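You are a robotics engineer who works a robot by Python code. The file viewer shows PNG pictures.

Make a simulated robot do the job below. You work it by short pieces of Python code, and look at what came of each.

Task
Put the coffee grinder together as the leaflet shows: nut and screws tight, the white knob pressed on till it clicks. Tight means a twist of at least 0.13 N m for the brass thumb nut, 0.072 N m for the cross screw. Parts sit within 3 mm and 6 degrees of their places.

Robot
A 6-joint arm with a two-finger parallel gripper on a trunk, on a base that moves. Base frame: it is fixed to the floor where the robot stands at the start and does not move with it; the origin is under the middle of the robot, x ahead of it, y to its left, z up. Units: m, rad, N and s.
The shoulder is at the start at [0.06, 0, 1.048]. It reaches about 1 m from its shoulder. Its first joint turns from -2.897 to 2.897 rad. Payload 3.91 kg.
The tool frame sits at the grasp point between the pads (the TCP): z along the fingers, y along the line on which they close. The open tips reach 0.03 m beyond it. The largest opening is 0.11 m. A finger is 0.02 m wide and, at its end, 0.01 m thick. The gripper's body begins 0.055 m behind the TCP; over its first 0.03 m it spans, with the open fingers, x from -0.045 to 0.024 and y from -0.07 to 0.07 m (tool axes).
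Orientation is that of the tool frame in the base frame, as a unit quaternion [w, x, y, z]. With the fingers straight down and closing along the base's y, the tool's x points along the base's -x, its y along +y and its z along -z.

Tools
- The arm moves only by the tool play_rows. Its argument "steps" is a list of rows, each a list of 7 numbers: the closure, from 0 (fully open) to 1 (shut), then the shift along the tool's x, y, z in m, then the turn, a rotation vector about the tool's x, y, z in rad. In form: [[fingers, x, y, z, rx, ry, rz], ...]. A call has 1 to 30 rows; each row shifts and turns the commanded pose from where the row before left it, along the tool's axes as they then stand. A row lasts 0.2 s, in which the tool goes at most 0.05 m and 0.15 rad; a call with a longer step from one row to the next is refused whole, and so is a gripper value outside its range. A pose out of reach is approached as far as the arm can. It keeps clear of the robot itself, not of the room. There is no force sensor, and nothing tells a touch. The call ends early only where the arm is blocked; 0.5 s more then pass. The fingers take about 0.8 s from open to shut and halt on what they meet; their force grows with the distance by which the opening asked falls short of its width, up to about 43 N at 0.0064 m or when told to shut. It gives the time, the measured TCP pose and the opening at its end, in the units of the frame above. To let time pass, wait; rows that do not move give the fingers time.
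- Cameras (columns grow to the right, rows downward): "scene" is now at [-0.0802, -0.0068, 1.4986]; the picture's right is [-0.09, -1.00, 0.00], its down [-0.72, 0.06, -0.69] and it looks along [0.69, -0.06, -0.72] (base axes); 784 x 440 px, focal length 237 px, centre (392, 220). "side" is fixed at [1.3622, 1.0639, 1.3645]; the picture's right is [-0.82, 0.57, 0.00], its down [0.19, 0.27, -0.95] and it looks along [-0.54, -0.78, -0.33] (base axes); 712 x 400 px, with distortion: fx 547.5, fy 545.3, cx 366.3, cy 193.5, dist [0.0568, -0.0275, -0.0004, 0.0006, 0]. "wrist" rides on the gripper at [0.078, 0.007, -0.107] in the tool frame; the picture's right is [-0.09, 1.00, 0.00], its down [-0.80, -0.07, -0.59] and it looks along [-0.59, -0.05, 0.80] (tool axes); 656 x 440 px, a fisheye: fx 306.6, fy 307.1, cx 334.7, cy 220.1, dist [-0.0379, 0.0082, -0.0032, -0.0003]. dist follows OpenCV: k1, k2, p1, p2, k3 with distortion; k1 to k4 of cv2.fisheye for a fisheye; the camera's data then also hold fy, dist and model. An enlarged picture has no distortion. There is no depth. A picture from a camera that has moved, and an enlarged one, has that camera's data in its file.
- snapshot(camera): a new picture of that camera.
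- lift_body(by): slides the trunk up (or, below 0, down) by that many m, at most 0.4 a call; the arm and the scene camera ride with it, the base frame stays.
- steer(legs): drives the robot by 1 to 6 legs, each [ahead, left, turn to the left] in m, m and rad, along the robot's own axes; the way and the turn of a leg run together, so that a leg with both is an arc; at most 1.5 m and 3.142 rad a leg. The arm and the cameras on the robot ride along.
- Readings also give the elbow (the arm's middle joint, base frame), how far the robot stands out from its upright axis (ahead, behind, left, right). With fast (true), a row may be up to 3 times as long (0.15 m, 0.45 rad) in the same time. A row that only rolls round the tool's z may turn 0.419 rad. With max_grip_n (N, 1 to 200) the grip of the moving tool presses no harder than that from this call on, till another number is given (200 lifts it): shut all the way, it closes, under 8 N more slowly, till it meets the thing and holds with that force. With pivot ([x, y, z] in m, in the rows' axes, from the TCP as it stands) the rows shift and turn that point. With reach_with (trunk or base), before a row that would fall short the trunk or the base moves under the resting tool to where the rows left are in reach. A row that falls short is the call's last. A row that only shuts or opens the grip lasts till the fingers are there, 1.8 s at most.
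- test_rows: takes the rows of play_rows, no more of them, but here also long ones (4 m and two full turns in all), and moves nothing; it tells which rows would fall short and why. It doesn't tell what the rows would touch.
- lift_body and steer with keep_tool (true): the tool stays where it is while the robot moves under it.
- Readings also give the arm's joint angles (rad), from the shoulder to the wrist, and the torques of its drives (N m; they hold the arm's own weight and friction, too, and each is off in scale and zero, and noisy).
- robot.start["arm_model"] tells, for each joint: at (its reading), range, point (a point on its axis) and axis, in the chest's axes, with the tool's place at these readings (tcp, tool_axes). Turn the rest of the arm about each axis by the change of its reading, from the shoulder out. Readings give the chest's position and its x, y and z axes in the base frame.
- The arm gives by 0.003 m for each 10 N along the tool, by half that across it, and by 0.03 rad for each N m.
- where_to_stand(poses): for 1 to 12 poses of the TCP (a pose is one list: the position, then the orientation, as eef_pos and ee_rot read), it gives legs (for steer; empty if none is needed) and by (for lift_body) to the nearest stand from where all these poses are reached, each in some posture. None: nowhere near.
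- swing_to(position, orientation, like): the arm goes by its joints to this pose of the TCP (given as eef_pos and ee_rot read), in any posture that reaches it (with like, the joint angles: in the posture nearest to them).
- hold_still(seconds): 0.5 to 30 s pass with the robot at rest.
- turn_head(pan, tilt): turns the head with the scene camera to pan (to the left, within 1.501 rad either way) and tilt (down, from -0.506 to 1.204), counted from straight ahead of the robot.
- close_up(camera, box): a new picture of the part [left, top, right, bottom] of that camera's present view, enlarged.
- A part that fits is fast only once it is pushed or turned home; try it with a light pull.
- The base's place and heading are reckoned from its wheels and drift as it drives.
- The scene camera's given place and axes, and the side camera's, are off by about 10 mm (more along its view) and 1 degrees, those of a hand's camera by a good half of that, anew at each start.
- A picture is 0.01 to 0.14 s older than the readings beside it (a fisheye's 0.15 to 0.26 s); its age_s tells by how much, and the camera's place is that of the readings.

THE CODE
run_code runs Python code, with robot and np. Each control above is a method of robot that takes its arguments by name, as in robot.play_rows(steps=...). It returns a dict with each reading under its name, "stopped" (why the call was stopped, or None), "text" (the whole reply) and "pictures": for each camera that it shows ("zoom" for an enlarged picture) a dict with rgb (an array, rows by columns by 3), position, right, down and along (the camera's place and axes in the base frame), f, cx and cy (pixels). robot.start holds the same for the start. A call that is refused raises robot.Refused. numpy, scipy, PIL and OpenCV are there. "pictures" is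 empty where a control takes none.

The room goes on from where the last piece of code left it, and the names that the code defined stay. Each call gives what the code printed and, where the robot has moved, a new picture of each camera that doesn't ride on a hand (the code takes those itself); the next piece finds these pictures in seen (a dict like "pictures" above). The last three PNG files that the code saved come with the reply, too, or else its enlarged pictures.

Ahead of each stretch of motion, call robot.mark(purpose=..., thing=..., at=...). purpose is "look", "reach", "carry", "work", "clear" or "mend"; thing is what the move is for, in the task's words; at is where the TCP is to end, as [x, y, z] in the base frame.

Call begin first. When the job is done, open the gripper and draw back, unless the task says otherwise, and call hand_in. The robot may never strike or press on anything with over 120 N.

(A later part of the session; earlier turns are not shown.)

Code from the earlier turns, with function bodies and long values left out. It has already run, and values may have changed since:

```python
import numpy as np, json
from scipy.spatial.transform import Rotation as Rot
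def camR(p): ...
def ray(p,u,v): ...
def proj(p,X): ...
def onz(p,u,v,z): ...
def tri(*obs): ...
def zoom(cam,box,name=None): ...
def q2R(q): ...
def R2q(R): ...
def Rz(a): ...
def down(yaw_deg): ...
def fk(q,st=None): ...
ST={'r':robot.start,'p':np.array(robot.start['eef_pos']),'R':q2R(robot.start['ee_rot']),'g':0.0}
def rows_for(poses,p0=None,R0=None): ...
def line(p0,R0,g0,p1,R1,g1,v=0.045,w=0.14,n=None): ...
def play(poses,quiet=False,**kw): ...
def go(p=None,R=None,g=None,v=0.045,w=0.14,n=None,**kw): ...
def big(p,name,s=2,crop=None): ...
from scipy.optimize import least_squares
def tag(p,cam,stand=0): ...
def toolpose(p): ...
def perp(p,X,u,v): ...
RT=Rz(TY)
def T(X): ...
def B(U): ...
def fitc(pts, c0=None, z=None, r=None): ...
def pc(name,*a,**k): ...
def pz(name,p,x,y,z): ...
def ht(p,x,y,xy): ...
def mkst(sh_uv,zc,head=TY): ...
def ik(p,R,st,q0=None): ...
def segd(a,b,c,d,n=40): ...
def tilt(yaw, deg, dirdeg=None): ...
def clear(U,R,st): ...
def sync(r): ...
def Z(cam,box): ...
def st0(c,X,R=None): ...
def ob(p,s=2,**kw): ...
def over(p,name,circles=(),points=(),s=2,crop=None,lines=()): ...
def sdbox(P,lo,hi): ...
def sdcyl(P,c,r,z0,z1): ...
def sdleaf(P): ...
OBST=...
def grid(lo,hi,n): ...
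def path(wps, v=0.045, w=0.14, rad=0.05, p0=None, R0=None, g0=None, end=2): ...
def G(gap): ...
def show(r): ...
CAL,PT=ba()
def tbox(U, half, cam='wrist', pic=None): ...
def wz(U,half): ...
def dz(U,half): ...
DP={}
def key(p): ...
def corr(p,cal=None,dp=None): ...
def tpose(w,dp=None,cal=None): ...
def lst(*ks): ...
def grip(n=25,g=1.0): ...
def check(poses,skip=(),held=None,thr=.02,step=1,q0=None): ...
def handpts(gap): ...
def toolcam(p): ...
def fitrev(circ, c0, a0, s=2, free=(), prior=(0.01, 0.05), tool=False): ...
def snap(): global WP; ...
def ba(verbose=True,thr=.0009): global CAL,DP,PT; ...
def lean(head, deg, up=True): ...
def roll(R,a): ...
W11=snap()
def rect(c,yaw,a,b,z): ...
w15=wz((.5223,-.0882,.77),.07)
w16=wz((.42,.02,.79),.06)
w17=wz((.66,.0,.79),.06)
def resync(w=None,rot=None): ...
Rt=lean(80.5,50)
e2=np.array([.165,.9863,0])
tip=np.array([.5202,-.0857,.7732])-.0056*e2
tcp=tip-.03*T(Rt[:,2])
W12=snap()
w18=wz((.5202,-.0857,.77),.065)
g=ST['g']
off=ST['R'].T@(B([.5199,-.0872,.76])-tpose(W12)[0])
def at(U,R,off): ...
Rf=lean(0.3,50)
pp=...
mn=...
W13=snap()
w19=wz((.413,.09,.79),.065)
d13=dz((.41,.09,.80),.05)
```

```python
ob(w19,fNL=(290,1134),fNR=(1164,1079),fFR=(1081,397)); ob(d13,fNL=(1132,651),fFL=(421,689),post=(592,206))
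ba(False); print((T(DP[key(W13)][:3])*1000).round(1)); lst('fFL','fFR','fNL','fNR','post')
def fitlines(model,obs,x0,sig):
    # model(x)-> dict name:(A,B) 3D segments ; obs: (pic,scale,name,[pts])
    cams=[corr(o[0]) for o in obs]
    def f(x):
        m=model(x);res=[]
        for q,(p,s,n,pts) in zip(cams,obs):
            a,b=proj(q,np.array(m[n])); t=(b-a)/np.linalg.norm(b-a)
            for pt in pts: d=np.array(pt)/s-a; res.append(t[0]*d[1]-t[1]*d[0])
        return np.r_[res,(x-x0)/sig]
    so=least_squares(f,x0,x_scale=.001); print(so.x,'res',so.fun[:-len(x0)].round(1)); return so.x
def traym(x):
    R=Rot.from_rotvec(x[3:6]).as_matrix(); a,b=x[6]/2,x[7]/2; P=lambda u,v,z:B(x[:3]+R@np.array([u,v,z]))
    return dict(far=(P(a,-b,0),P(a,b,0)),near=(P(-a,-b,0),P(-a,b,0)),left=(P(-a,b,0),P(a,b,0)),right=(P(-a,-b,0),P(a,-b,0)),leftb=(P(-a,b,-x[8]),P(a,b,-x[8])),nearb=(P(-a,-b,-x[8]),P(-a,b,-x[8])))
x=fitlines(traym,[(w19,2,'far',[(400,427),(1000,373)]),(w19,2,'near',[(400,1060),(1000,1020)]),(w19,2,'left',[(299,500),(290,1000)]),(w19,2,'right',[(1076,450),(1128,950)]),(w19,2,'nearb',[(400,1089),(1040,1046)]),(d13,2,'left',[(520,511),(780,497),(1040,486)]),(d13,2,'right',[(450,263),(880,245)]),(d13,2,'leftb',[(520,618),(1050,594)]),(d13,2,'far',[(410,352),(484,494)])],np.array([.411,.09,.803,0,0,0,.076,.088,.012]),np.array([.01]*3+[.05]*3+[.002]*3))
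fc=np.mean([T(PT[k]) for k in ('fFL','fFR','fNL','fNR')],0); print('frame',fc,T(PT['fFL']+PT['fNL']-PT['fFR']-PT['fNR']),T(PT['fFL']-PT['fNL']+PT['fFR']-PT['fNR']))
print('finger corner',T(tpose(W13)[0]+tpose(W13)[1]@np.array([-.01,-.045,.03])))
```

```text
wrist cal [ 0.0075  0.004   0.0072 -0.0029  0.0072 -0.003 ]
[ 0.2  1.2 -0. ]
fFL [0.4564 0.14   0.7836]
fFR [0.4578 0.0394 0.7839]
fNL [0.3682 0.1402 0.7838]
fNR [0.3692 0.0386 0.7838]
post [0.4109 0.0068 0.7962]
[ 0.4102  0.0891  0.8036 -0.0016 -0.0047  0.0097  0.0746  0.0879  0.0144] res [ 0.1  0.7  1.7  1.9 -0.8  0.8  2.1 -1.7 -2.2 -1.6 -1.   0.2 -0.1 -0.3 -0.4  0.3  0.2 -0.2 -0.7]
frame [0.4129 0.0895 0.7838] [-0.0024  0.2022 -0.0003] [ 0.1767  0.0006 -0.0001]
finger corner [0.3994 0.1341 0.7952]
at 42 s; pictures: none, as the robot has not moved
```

```python
U0=T(ST['p'])
pp=path([(U0+[.0027,.0004,-.003],Rf,g),(U0+[.0027,.0004,-.0092],Rf,g)],v=.004,rad=.002); r=play(pp)
W14=snap(); w20=wz((.413,.09,.785),.065); over(w20,'a.png',s=1.3)
d14=dz((.41,.09,.79),.05); over(d14,'b.png',s=1.5)
```

```text
t 42.8 U [0.3864 0.0879 0.8158] gap 0.0896 stop None err [ 1.2 -1.8  1.3] rot [-0.013 -0.001  0.006] chest z 1.1143
  q [1.531, 1.272, 0.0, 2.007, 1.726, 0.89, -0.195] tau [-0.29, -24.0, -0.53, 2.3, 0.27, -0.13, 0.27]
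tcp est [0.3849 0.0883 0.8158] read-cam [ 3.  -0.7 -0. ] est-cmd [-0.3 -1.5  1.3] rot [-0.0119 -0.0043  0.004 ]
at 43 s; pictures: scene, side, a.png, b.png
```

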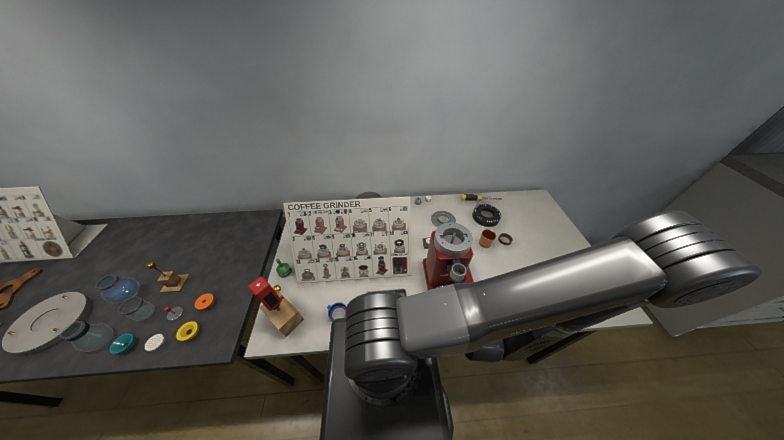

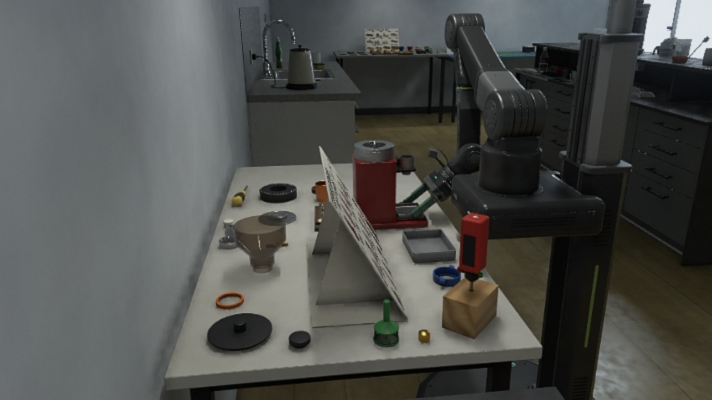

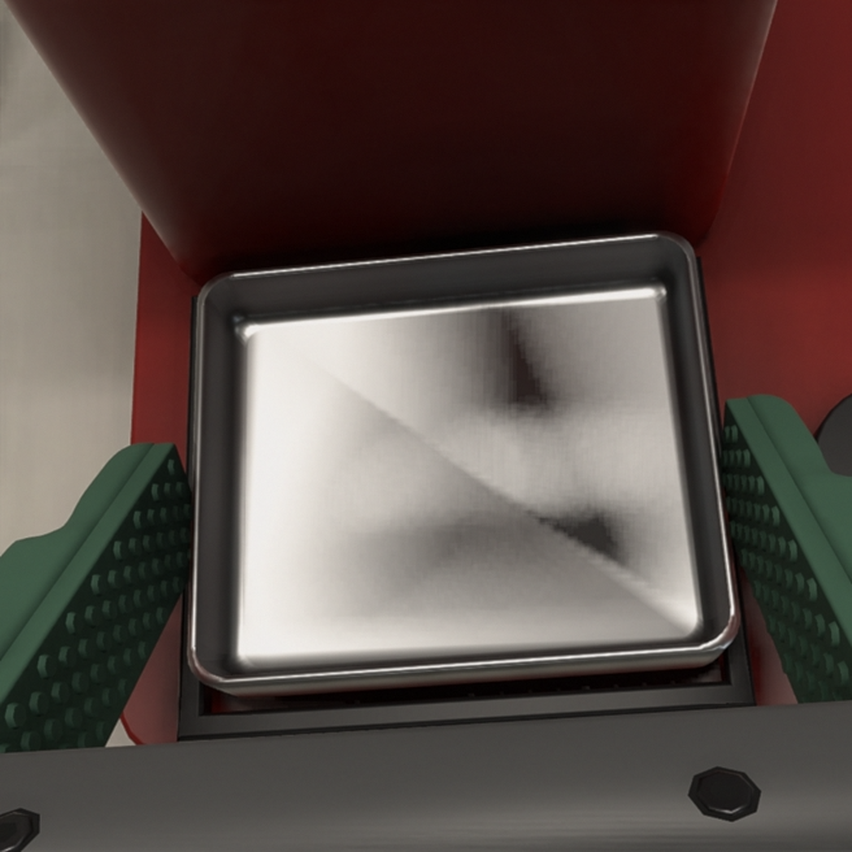

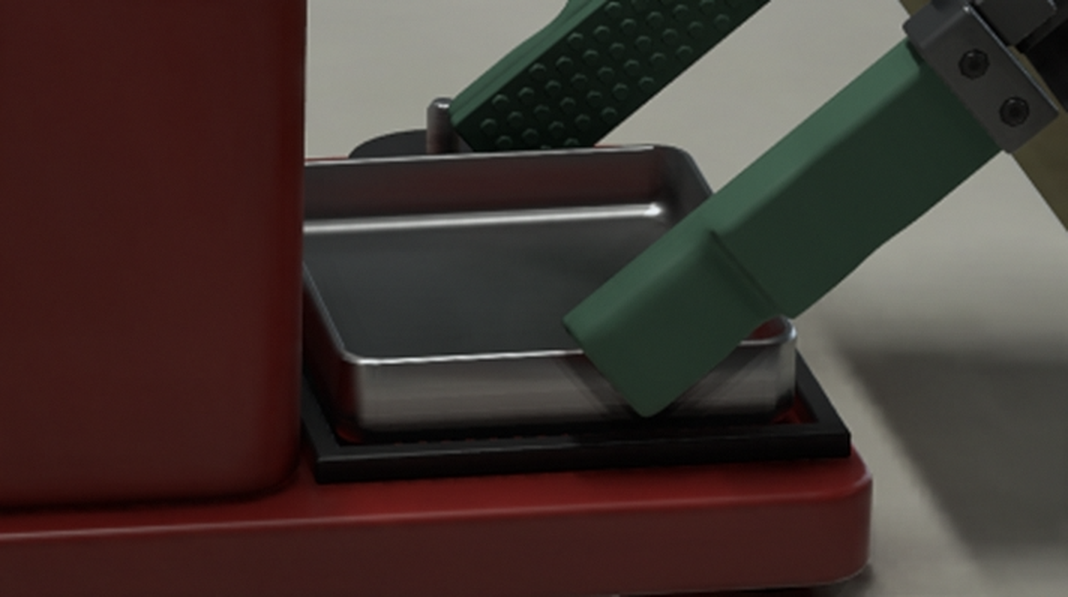

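```python
w20=wz((.413,.09,.785),.065); over(w20,'a.png',s=2)
d14=dz((.41,.09,.79),.05); over(d14,'b.png',s=2)
```

```text
at 43 s; pictures: a.png, b.png
```

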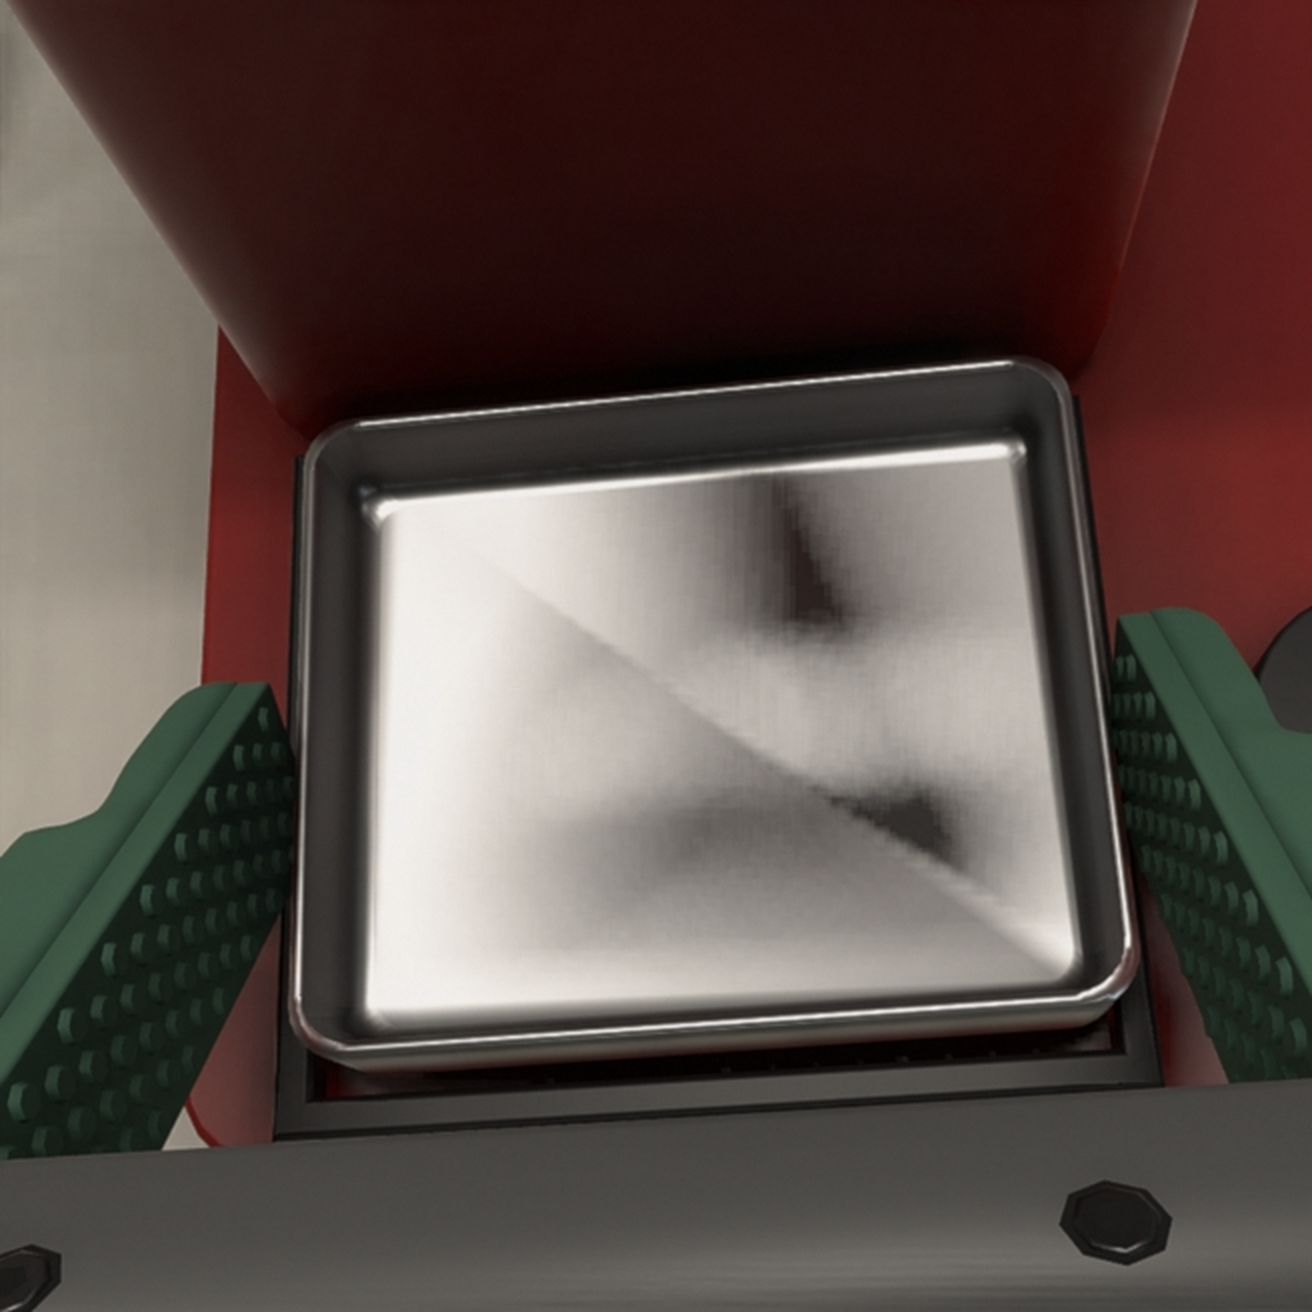

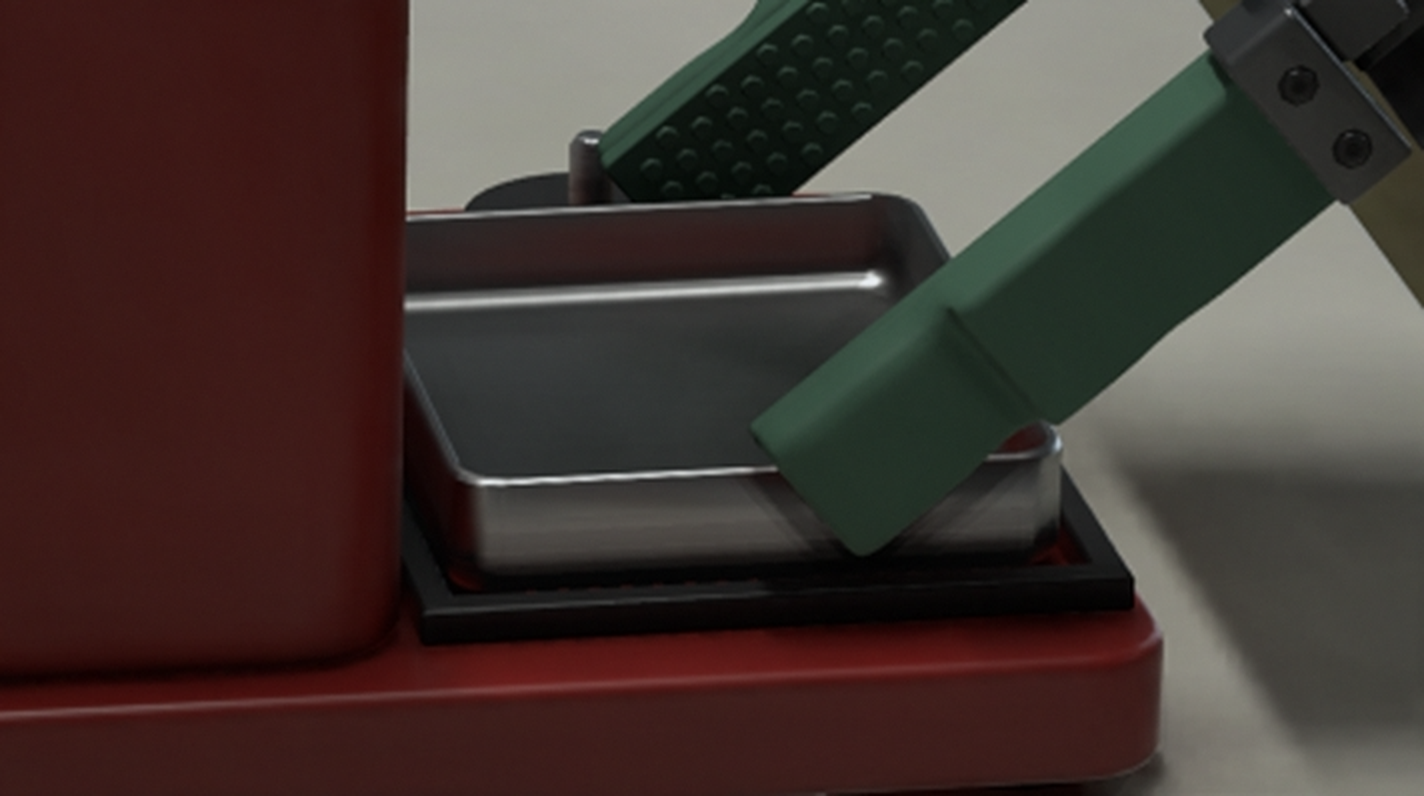

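```python
ob(w20,fNL=(274,1137),fNR=(1163,1081),fFR=(1079,395),fFL=(295,458)); ob(d14,fNL=(1132,580),fFL=(421,617))
ba(False); print((DP[key(W14)]*1000).round(1)); lst('fFL','fFR','fNL','fNR')
x=fitlines(traym,[(w20,2,'far',[(400,420),(1000,363)]),(w20,2,'near',[(400,1046),(1000,1001)]),(w20,2,'left',[(310,500),(298,980)]),(w20,2,'right',[(1073,450),(1126,930)]),(d14,2,'left',[(490,483),(760,469),(1020,456)]),(d14,2,'right',[(450,215),(860,196)]),(d14,2,'leftb',[(490,574),(1010,551)]),(d14,2,'far',[(410,368),(458,464)])],np.array([.413,.089,.797,0,0,0,.076,.088,.012]),np.array([.01]*3+[.05]*3+[.002]*3))
for nm,uv in dict(NL=(307,1101),NR=(1126,1053)).items(): pz('frame in '+nm,w20,*uv,.7838)
for nm,uv in dict(FL=(447,594),NL=(1091,564)).items(): pz('frame in side '+nm,d14,*uv,.7838)
for nm,uv in dict(l1=(303,500),l2=(291,990),r1=(1078,450),r2=(1135,940)).items(): pz('tray out '+nm,w20,*uv,x[2]-.0005)
```

```text
wrist cal [ 0.0074  0.004   0.0071 -0.0029  0.0075 -0.0028]
[ 1.8 -1.2  1.1 -0.3 -0.5 -1. ]
fFL [0.4561 0.1406 0.7835]
fFR [0.4575 0.0393 0.7836]
fNL [0.368  0.14   0.7836]
fNR [0.3691 0.0385 0.7836]
[ 0.4131  0.0885  0.7989 -0.0285 -0.0042  0.0107  0.0745  0.0879  0.0124] res [ 0.5 -0.3 -0.8  0.9 -0.1  0.2  1.3 -1.3 -0.8 -0.   0.5 -0.2  0.3  0.4 -0.4  0.4 -0.7]
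frame in NL [ 0.3927 -0.0511  0.7838] [0.372  0.136  0.7838]
frame in NR [ 0.35   -0.1345  0.7838] [0.3726 0.0423 0.7838]
frame in side FL [ 0.463  -0.0897  0.7838] [0.4521 0.1342 0.7838]
frame in side NL [ 0.3917 -0.0525  0.7838] [0.3717 0.1343 0.7838]
tray out l1 [ 0.452  -0.085   0.7984] [0.4402 0.1333 0.7984]
tray out l2 [ 0.3999 -0.0588  0.7984] [0.3818 0.1324 0.7984]
tray out r1 [ 0.4103 -0.1644  0.7984] [0.4398 0.0436 0.7984]
tray out r2 [ 0.3591 -0.138   0.7984] [0.3822 0.0434 0.7984]
at 43 s; pictures: none, as the robot has not moved
```

```python
U0=T(ST['p']); robot.mark(purpose='mend',thing='drip tray',at=B(U0+[0,.002,0]).tolist())
r=play([(B(U0+[-.0002,.001,.002]),Rf,g),(B(U0+[-.0004,.002,.002]),Rf,g),(B(U0+[-.0004,.002,.001]),Rf,g),(B(U0+[-.0004,.002,0]),Rf,g)])
W15=snap(); w21=wz((.413,.09,.785),.065); over(w21,'a.png',s=1.3)
d15=dz((.41,.09,.79),.05); over(d15,'b.png',s=1.5)
```

```text
t 43.8 U [0.3854 0.0891 0.813 ] gap 0.0895 stop None err [ 0.6 -2.6 -1.5] rot [-0.002  0.001  0.001] chest z 1.1142
  q [1.531, 1.281, 0.0, 2.007, 1.726, 0.887, -0.192] tau [-0.26, -26.18, -0.4, 4.6, -0.38, 0.55, 0.01]
tcp est [0.3858 0.09   0.8134] read-cam [-0.8 -1.8 -0.9] est-cmd [ 1.  -1.7 -1.1] rot [-0.0004 -0.0005  0.0018]
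at 44 s; pictures: scene, side, a.png, b.png
```

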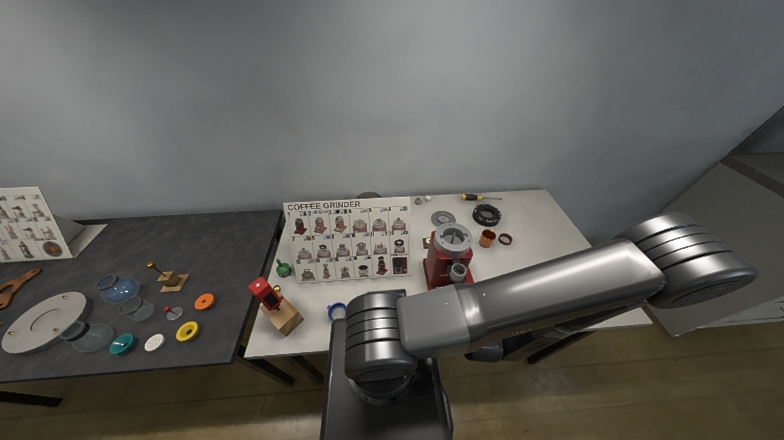

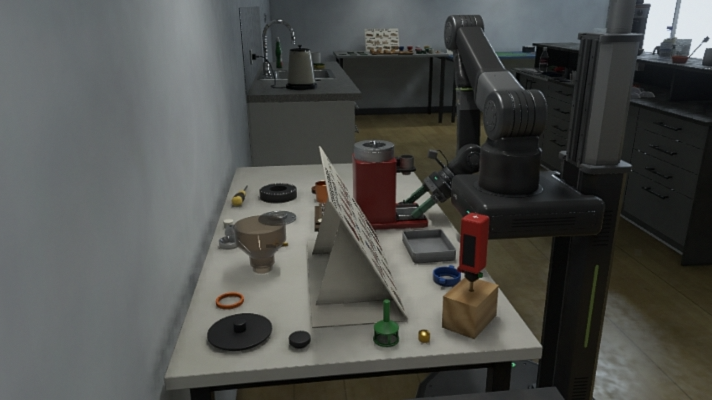

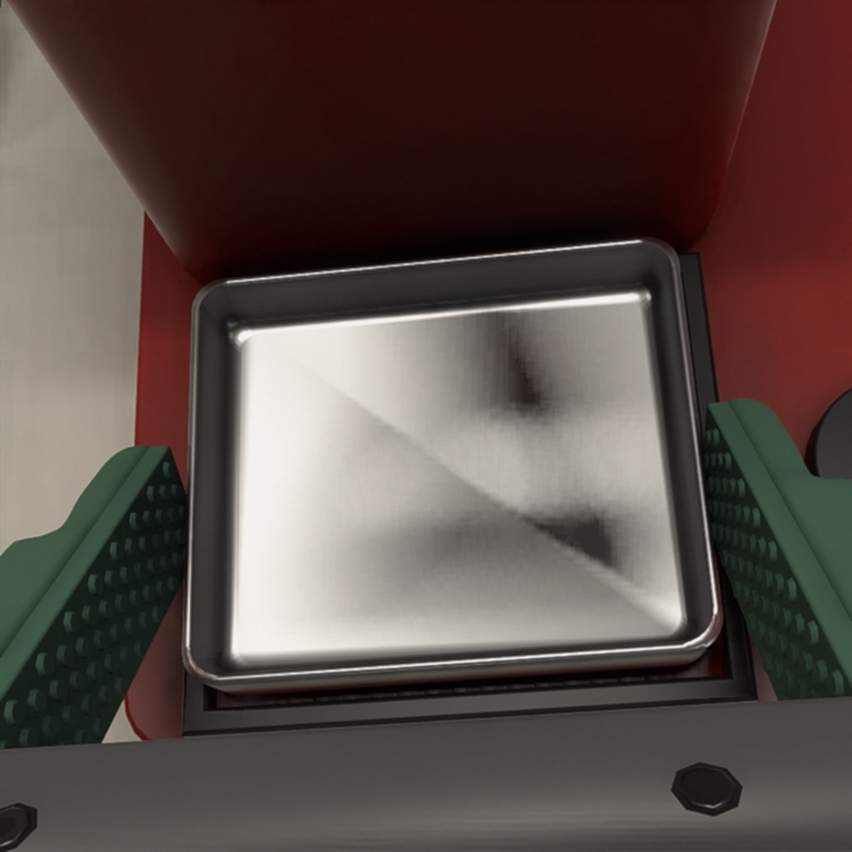

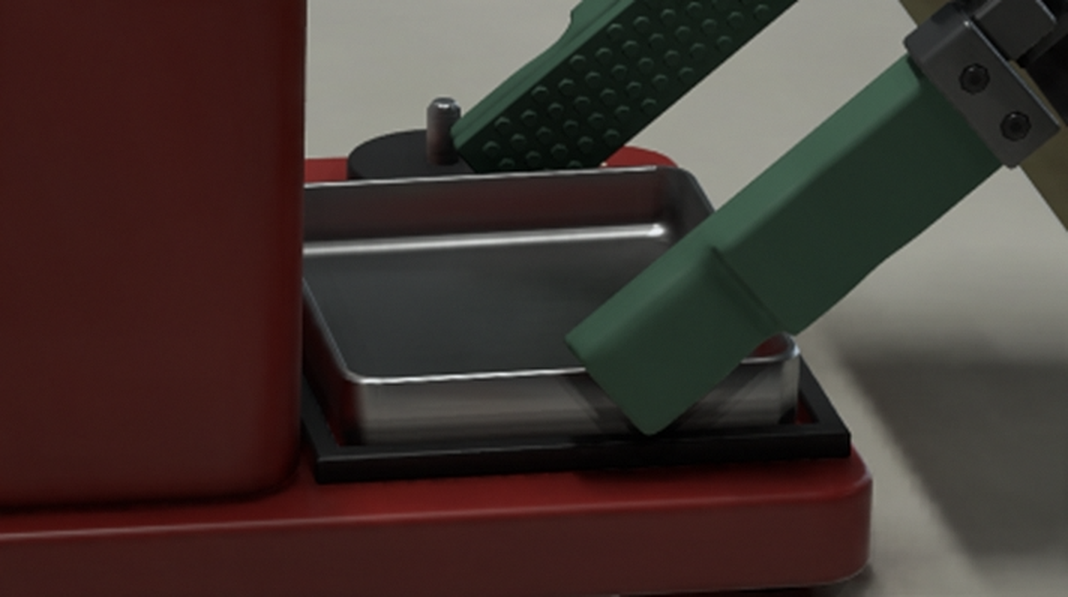

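```python
U0=T(ST['p'])+[0,0,-.0008]; OBST['wall']=lambda P:.984-P[:,0]
robot.mark(purpose='clear',thing='drip tray',at=B(U0+[-.03,0,.04]).tolist())
r=play([(B(U0),Rf,g)]+[(B(U0),Rf,G(.102))]*3,quiet=True)
Rk=lean(-20,15,False); dk=np.array([np.cos(np.radians(-20)),np.sin(np.radians(-20)),0]); tipk=np.array([.9325,.0729,.7665])+.0015*dk; tk=tipk-.03*T(Rk[:,2])
for Rq in (Rf,Rk): print(ik(B([.55,-.08,1.0]),Rq,ST['r'])[0])
pp=path([(U0+[-.025,-.005,.04],Rf,G(.102)),((.37,-.07,.92),tilt(130,30,200),G(.08)),((.50,-.12,.97),tilt(60,12,200),G(.06)),((.72,-.04,.95),tilt(5,12),G(.045)),(tk-.05*T(Rk[:,2]),Rk,G(.04))],rad=.03); q=check(pp)
q=check([(B(tk),Rk,G(.038))],q0=q,thr=.03); Rn=lean(50,15,False); q=check([(B(np.array([.411,.007,.7915])-.03*T(Rn[:,2])),Rn,G(.038))],thr=.03,q0=[1.1,.7,0,1.9,0,.7,-2])
```

```text
[1.0949 0.7518 0.     1.5828 1.2546 0.8004 1.108 ]
[ 0.7851  0.6961  0.      1.5679  0.1799  0.6456 -0.5676]
n 32 close: {('finger', 'bracket'): (0.013, 4)} 
 qmin [ 0.23  0.78  0.    0.79 -0.05  0.71 -0.14] qmax [1.57 1.32 0.   2.04 1.65 0.88 6.43] maxstep 0.32
n 1 close: {('finger', 'table'): (0.003, 0), ('body', 'wall'): (0.021, 0)} 
 qmin [ 0.23  1.43  0.    0.69 -0.05  0.76  6.43] qmax [ 0.23  1.43  0.    0.69 -0.05  0.76  6.43] maxstep 0
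n 1 close: {('finger', 'table'): (0.028, 0), ('finger', 'gbase'): (0.008, 0)} 
 qmin [ 1.    1.01  0.    1.76  0.53  0.51 -2.36] qmax [ 1.    1.01  0.    1.76  0.53  0.51 -2.36] maxstep 0
at 45 s; pictures: scene, side
```

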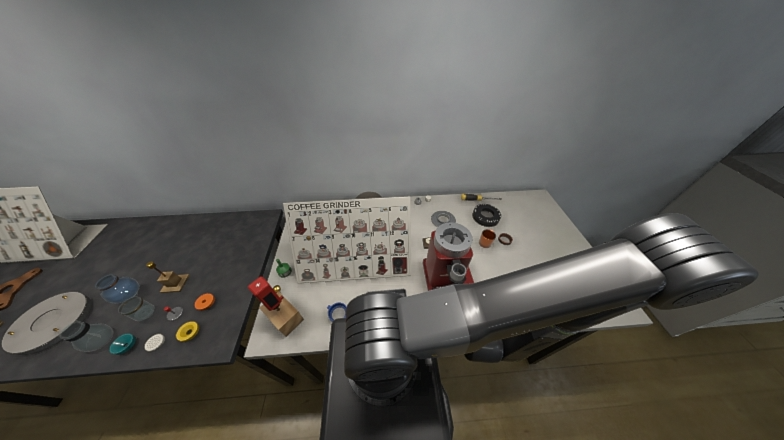

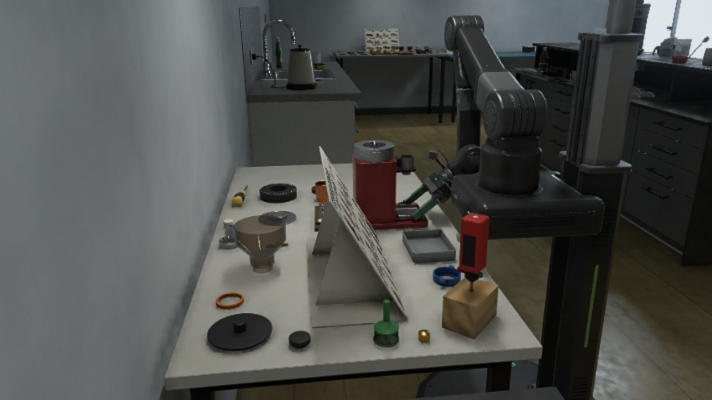

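```python
pp=path([(U0+[-.028,-.005,.035],Rf,G(.102)),((.36,-.08,.91),tilt(-165,30,200),G(.08)),((.50,-.14,.97),tilt(-105,12,200),G(.06)),((.72,-.05,.95),tilt(-45,12,160),G(.045)),(tk-.05*T(Rk[:,2]),Rk,G(.04))],rad=.03); q=check(pp)
assert abs(q[6])<1
robot.mark(purpose='reach',thing='white knob',at=B(tk).tolist())
r=play(pp); W16=snap()
w22=wz((.9325,.085,.772),.055); over(w22,'a.png',circles=[(PT['knob'],.014)],points=[PT['cone']],s=1.6)
d16=dz((.41,.09,.79),.05); over(d16,'b.png',s=1.2)
```

```text
n 28 close: {} 
 qmin [ 0.23  0.83  0.    0.79 -0.05  0.71 -0.14] qmax [1.58 1.32 0.   2.04 1.65 0.88 0.98] maxstep 0.31
t 51.7 U [0.9158 0.0772 0.8456] gap 0.0402 stop None err [ 1.4 -2.3  1.8] rot [-0.002 -0.002 -0.005] chest z 1.1153
  q [0.237, 1.318, 0.0, 0.794, -0.044, 0.766, 0.143] tau [-0.04, -42.71, -0.24, -7.68, -0.9, -0.31, -0.02]
tcp est [0.9157 0.0775 0.8451] read-cam [ 0.3 -0.6  1. ] est-cmd [ 1.2 -2.   1.3] rot [-0.0014 -0.0024 -0.0063]
at 52 s; pictures: scene, side, a.png, b.png
```

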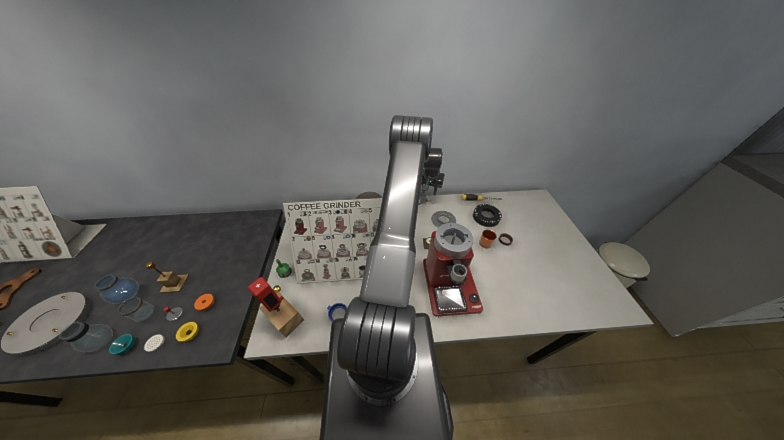

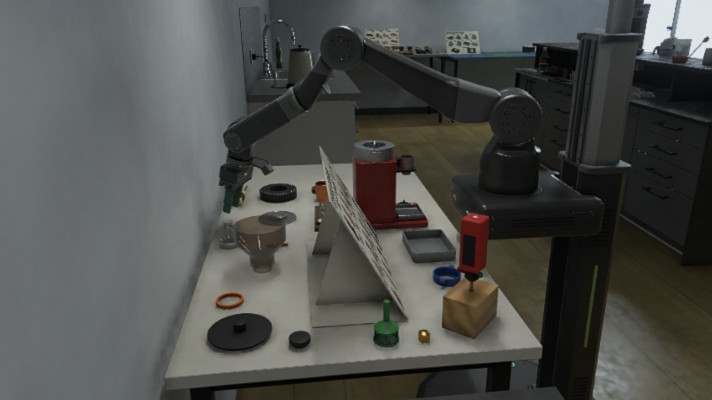

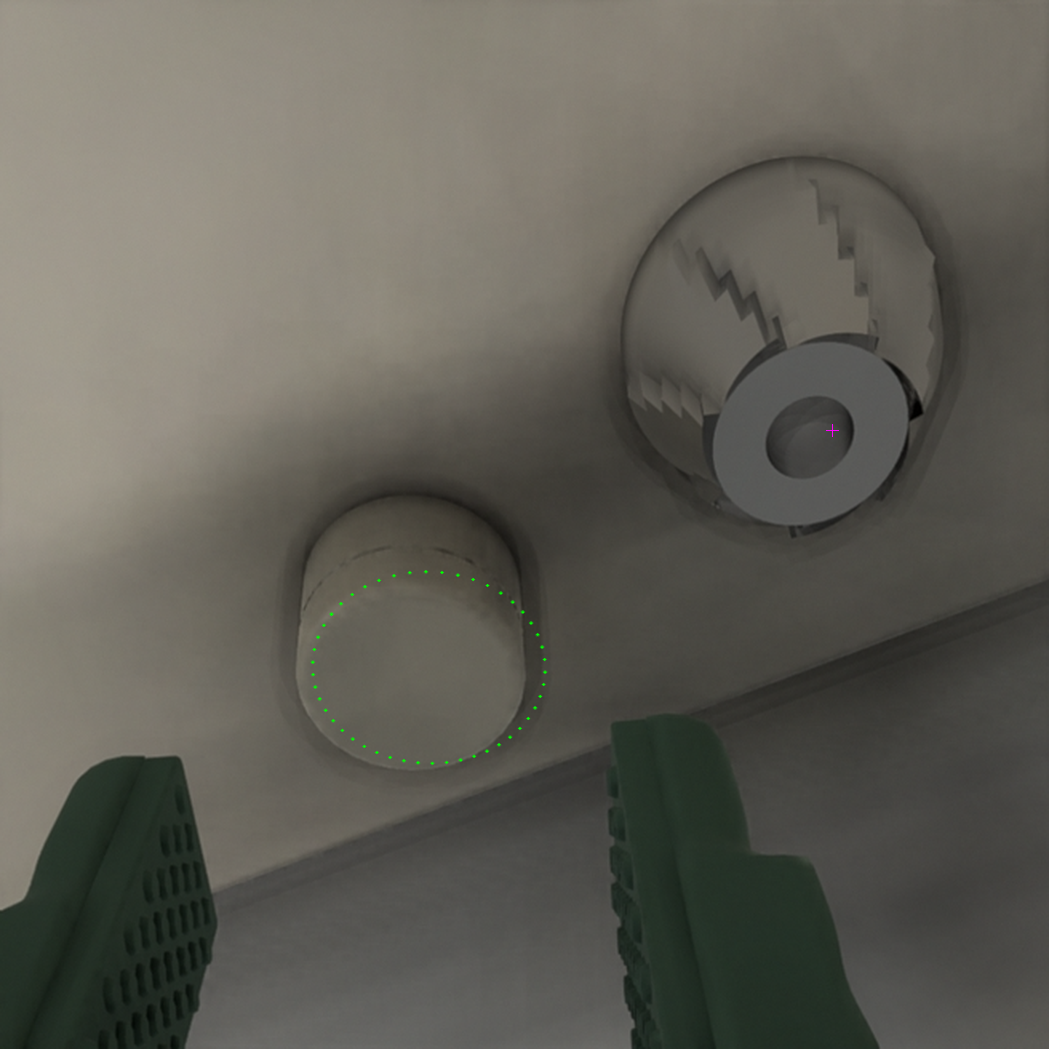

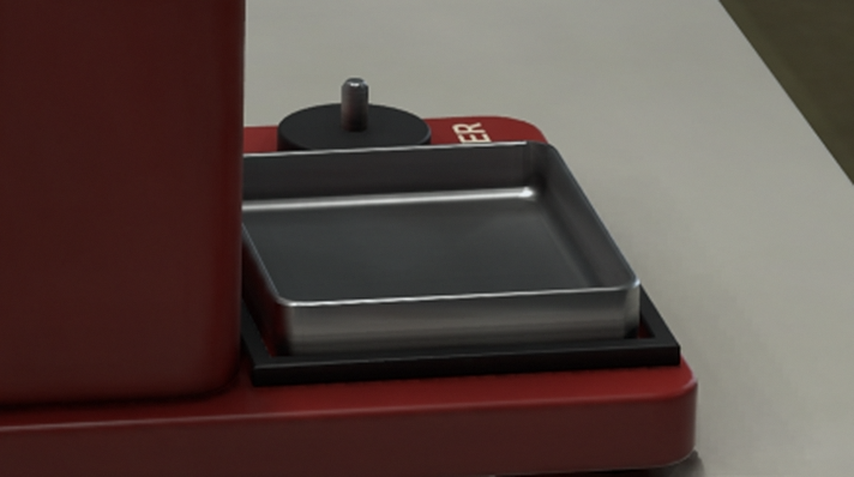

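```python
def tocmd(X,w=None): return T(np.array(X)-tpose(w or WP)[0]+ST['p'])
c,r_=pc('knob',[(w22,[(x*2/1.6,y*2/1.6) for x,y in [(296,672),(525,672),(412,770),(330,742),(497,738)]])],z=.7775)
Uk=tocmd(c); print(Uk)
ob(w22,1.6,cone=(810,437))
tipk=np.array([Uk[0],Uk[1],.7665+Uk[2]-.7775])+.0015*dk; tk=tipk-.03*T(Rk[:,2])
pp=path([(tk-.025*T(Rk[:,2]),Rk,G(.037)),(tk,Rk,G(.037))],v=.02,rad=.01); r=play(pp)
r=play([(ST['p'],ST['R'],G(.0235))]*2,max_grip_n=200)
W17=snap(); w23=wz((.9325,.073,.772),.03); over(w23,'a.png',s=1.5)
```

```text
knob base [ 0.86   -0.3691  0.7775] table [0.9333 0.0697 0.7775] dia 0.0279 e 0.0001
[0.9321 0.0717 0.7762]
t 53.2 U [0.9274 0.0722 0.7954] gap 0.0366 stop None err [ 1.2 -1.7  1.3] rot [-0.002 -0.002 -0.006] chest z 1.1153
  q [0.241, 1.433, 0.0, 0.689, -0.042, 0.757, 0.138] tau [-0.4, -42.79, -0.26, -7.71, -1.08, -0.28, 0.03]
t 54.1 U [0.9271 0.0719 0.7953] gap 0.0265 stop None err [ 1.  -1.9  1.2] rot [-0.     0.001 -0.005] chest z 1.1153
  q [0.243, 1.433, 0.0, 0.686, -0.04, 0.761, 0.136] tau [-0.78, -42.99, -0.42, -8.22, -0.84, -0.16, 0.04]
tcp est [0.9276 0.0723 0.7954] read-cam [-0.9 -0.6 -0.3] est-cmd [ 1.4 -1.6  1.3] rot [ 0.0018 -0.0001 -0.0055]
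at 54 s; pictures: scene, side, a.png
```

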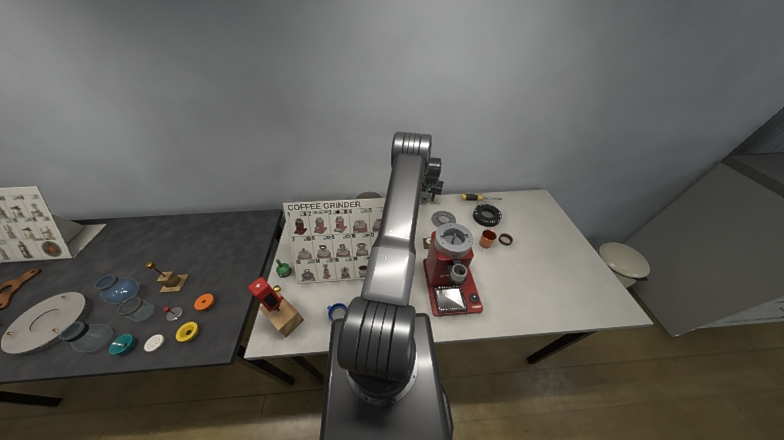

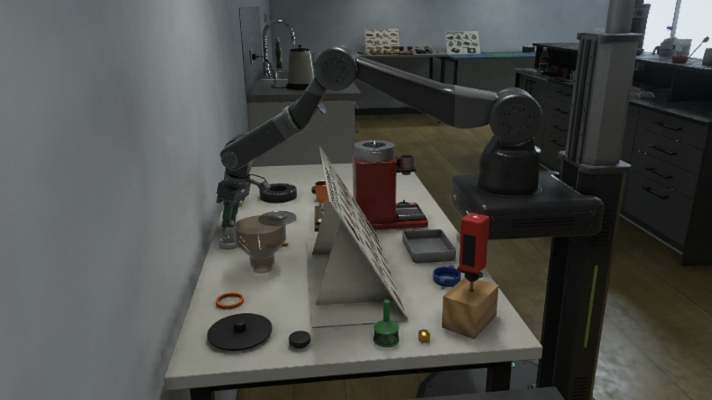

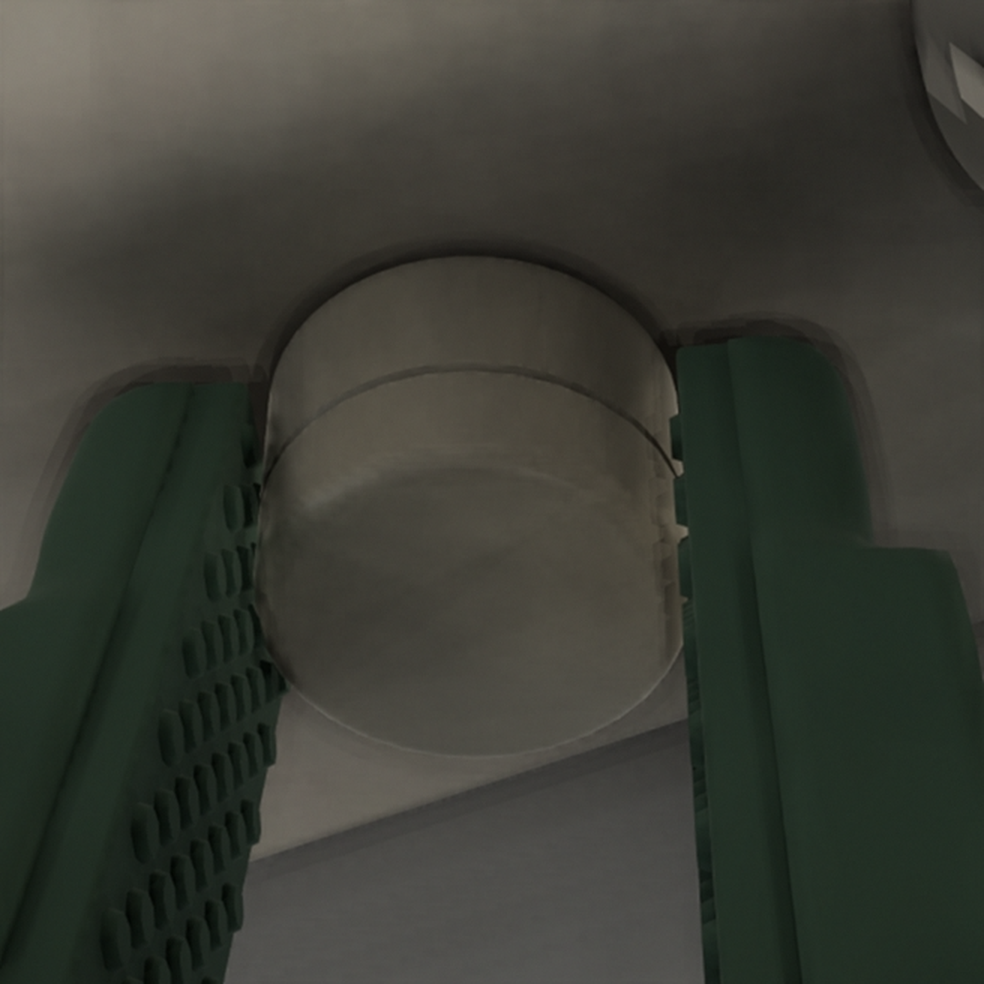

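```python
up=tpose(W17)[1].T@np.array([0,0,1.]); c0=tpose(W17)[1].T@(B([.9333,.0697,.76])-tpose(W17)[0]); print(c0,up)
ck,ak,hr=fitrev([[w23,0.0005,.0138,[(470,256),(330,303),(620,303),(285,355),(665,360)]],[w23,.011,.014,[(465,370),(330,409),(610,409),(275,461),(665,462)]],[w23,.018,.0137,[(490,757),(350,728),(620,715),(258,580)]]],c0,up,s=1.5,free=[(1,'h'),(2,'h')],tool=True,prior=(.001,.01))
g=ST['g']; Rn=lean(50,15,False); post=T(PT['post']); print(post)
hov=at([post[0],post[1],post[2]+.008],Rn,ck)
pp=path([(tk+[-.015,0,.08],Rk,g),((.70,-.07,.93),lean(15,15,False),g),((.46,-.09,.90),Rn,g),(hov+[-.003,-.004,.025],Rn,g),(hov,Rn,g)],rad=.03); q=check(pp,held=.027)
robot.mark(purpose='carry',thing='white knob',at=B(hov-[0,0,.019]).tolist())
r=play(pp); W18=snap(); tp,tR=tpose(W18); cc=[(tp+tR@ck,.014),(PT['post'],.0025),(PT['post']-[0,0,.011],.017)]
w24=wz((post[0],post[1],.802),.03); over(w24,'a.png',circles=cc,s=1.6)
d17=dz((post[0],post[1],.805),.03); over(d17,'b.png',circles=cc,s=1.6)
```

```text
[ 0.0031 -0.0005  0.0358] [-0.2583  0.0018 -0.9661]
c [0.0029 0.0001 0.0366] +- [0.23 0.09 0.63] axis [-0.2574  0.0002 -0.9663] h,r [[0.0005, 0.0138], [0.012, 0.014], [0.0188, 0.0137]] rms px 0.76
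[0.4107 0.0068 0.796 ]
n 18 close: {} 
 qmin [ 0.24  0.9   0.    0.74 -0.04  0.54 -2.33] qmax [1.01 1.38 0.   1.78 0.5  0.83 0.13] maxstep 0.2
t 58.8 U [ 0.4064 -0.001   0.8388] gap 0.0265 stop None err [-0.1 -2.6 -1.3] rot [-0.001 -0.003 -0.003] chest z 1.1138
  q [1.007, 0.965, 0.0, 1.772, 0.504, 0.538, -2.328] tau [-0.23, -28.55, -0.24, -1.94, -0.22, 0.09, 0.03]
tcp est [ 0.4062 -0.0007  0.8388] read-cam [ 0.4 -0.5 -0.1] est-cmd [-0.3 -2.3 -1.3] rot [-0.0003 -0.0023 -0.0061]
at 59 s; pictures: scene, side, a.png, b.png
```

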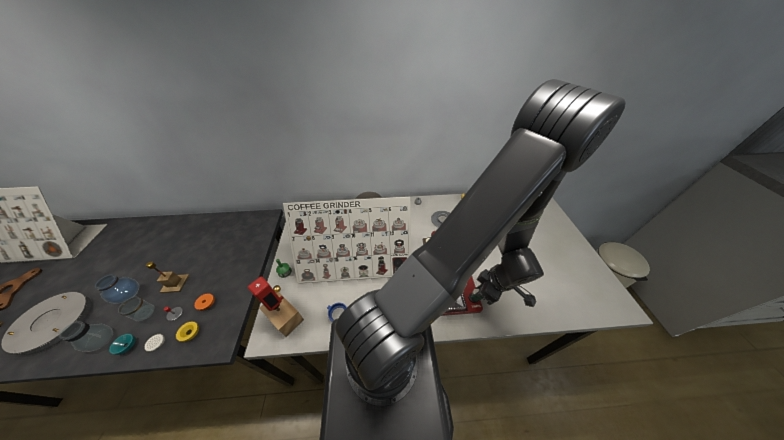

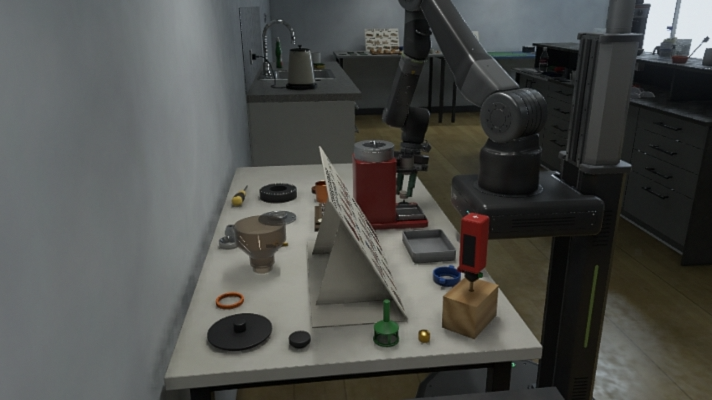

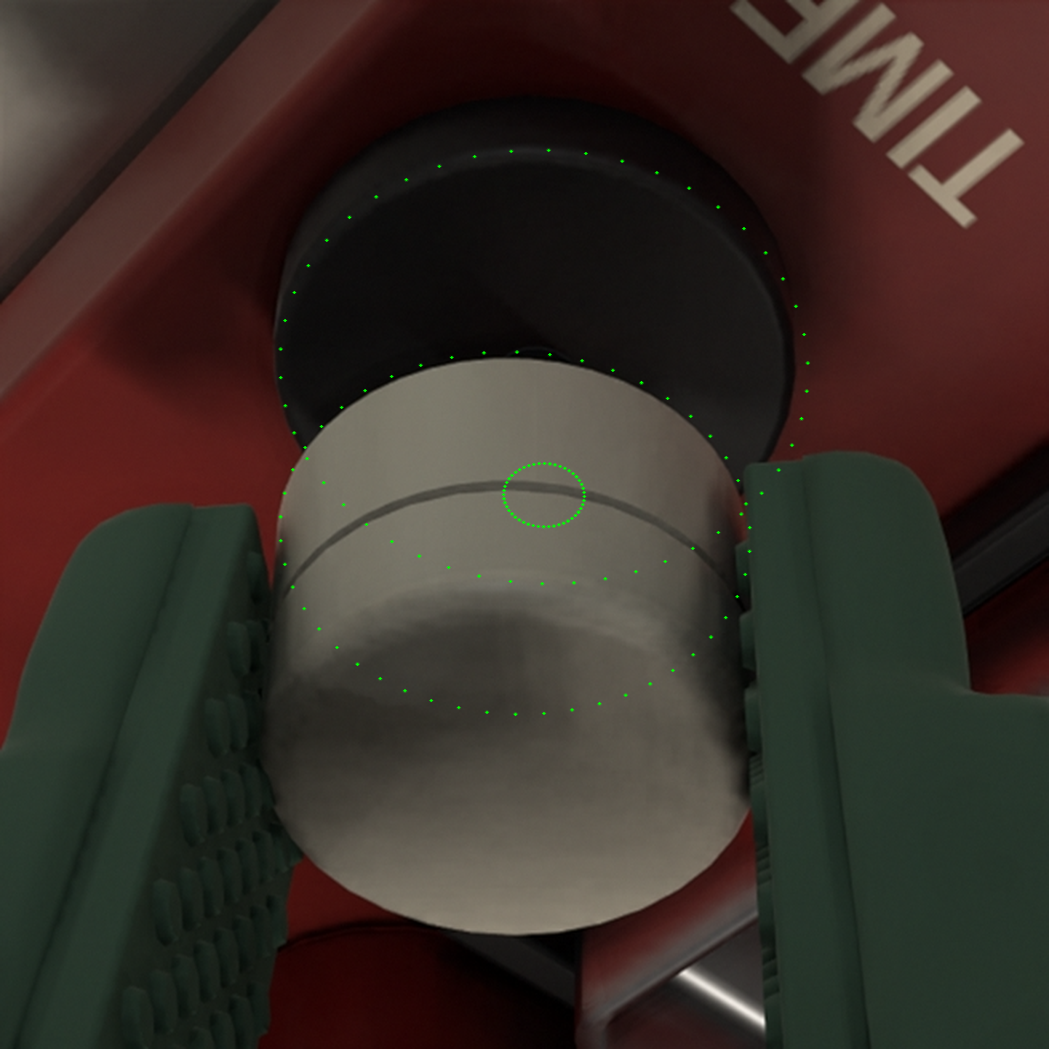

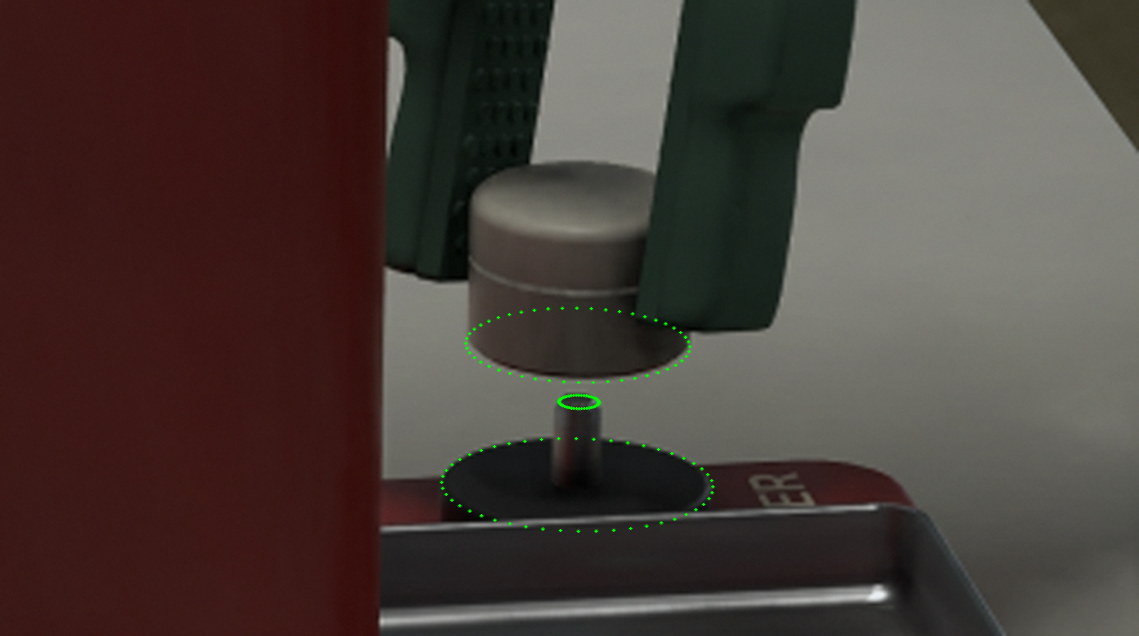

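```python
U0=T(ST['p'])+[.00035,.002,0]
r=play(path([(U0+[0,0,-.004],Rn,g),(U0+[0,0,-.012],Rn,g)],v=.004,rad=.002)); 
d18=dz((post[0],post[1],.80),.03); over(d18,'b.png',s=1.2)
W19=snap(); w25=wz((post[0],post[1],.795),.03); over(w25,'a.png',s=1.2,circles=[(PT['post']-[0,0,.011],.017)])
```

```text
t 60.1 U [0.4076 0.0019 0.8265] gap 0.0265 stop None err [ 0.8 -1.7 -1.6] rot [-0.    -0.    -0.005] chest z 1.1138
  q [1.004, 0.993, 0.0, 1.766, 0.522, 0.518, -2.344] tau [-1.08, -29.01, -0.39, -2.31, 0.06, 0.0, 0.0]
tcp est [0.4073 0.0018 0.8267] read-cam [ 0.6  0.2 -0.4] est-cmd [ 0.5 -1.8 -1.4] rot [ 0.0006  0.0012 -0.0058]
at 60 s; pictures: scene, side, b.png, a.png
```

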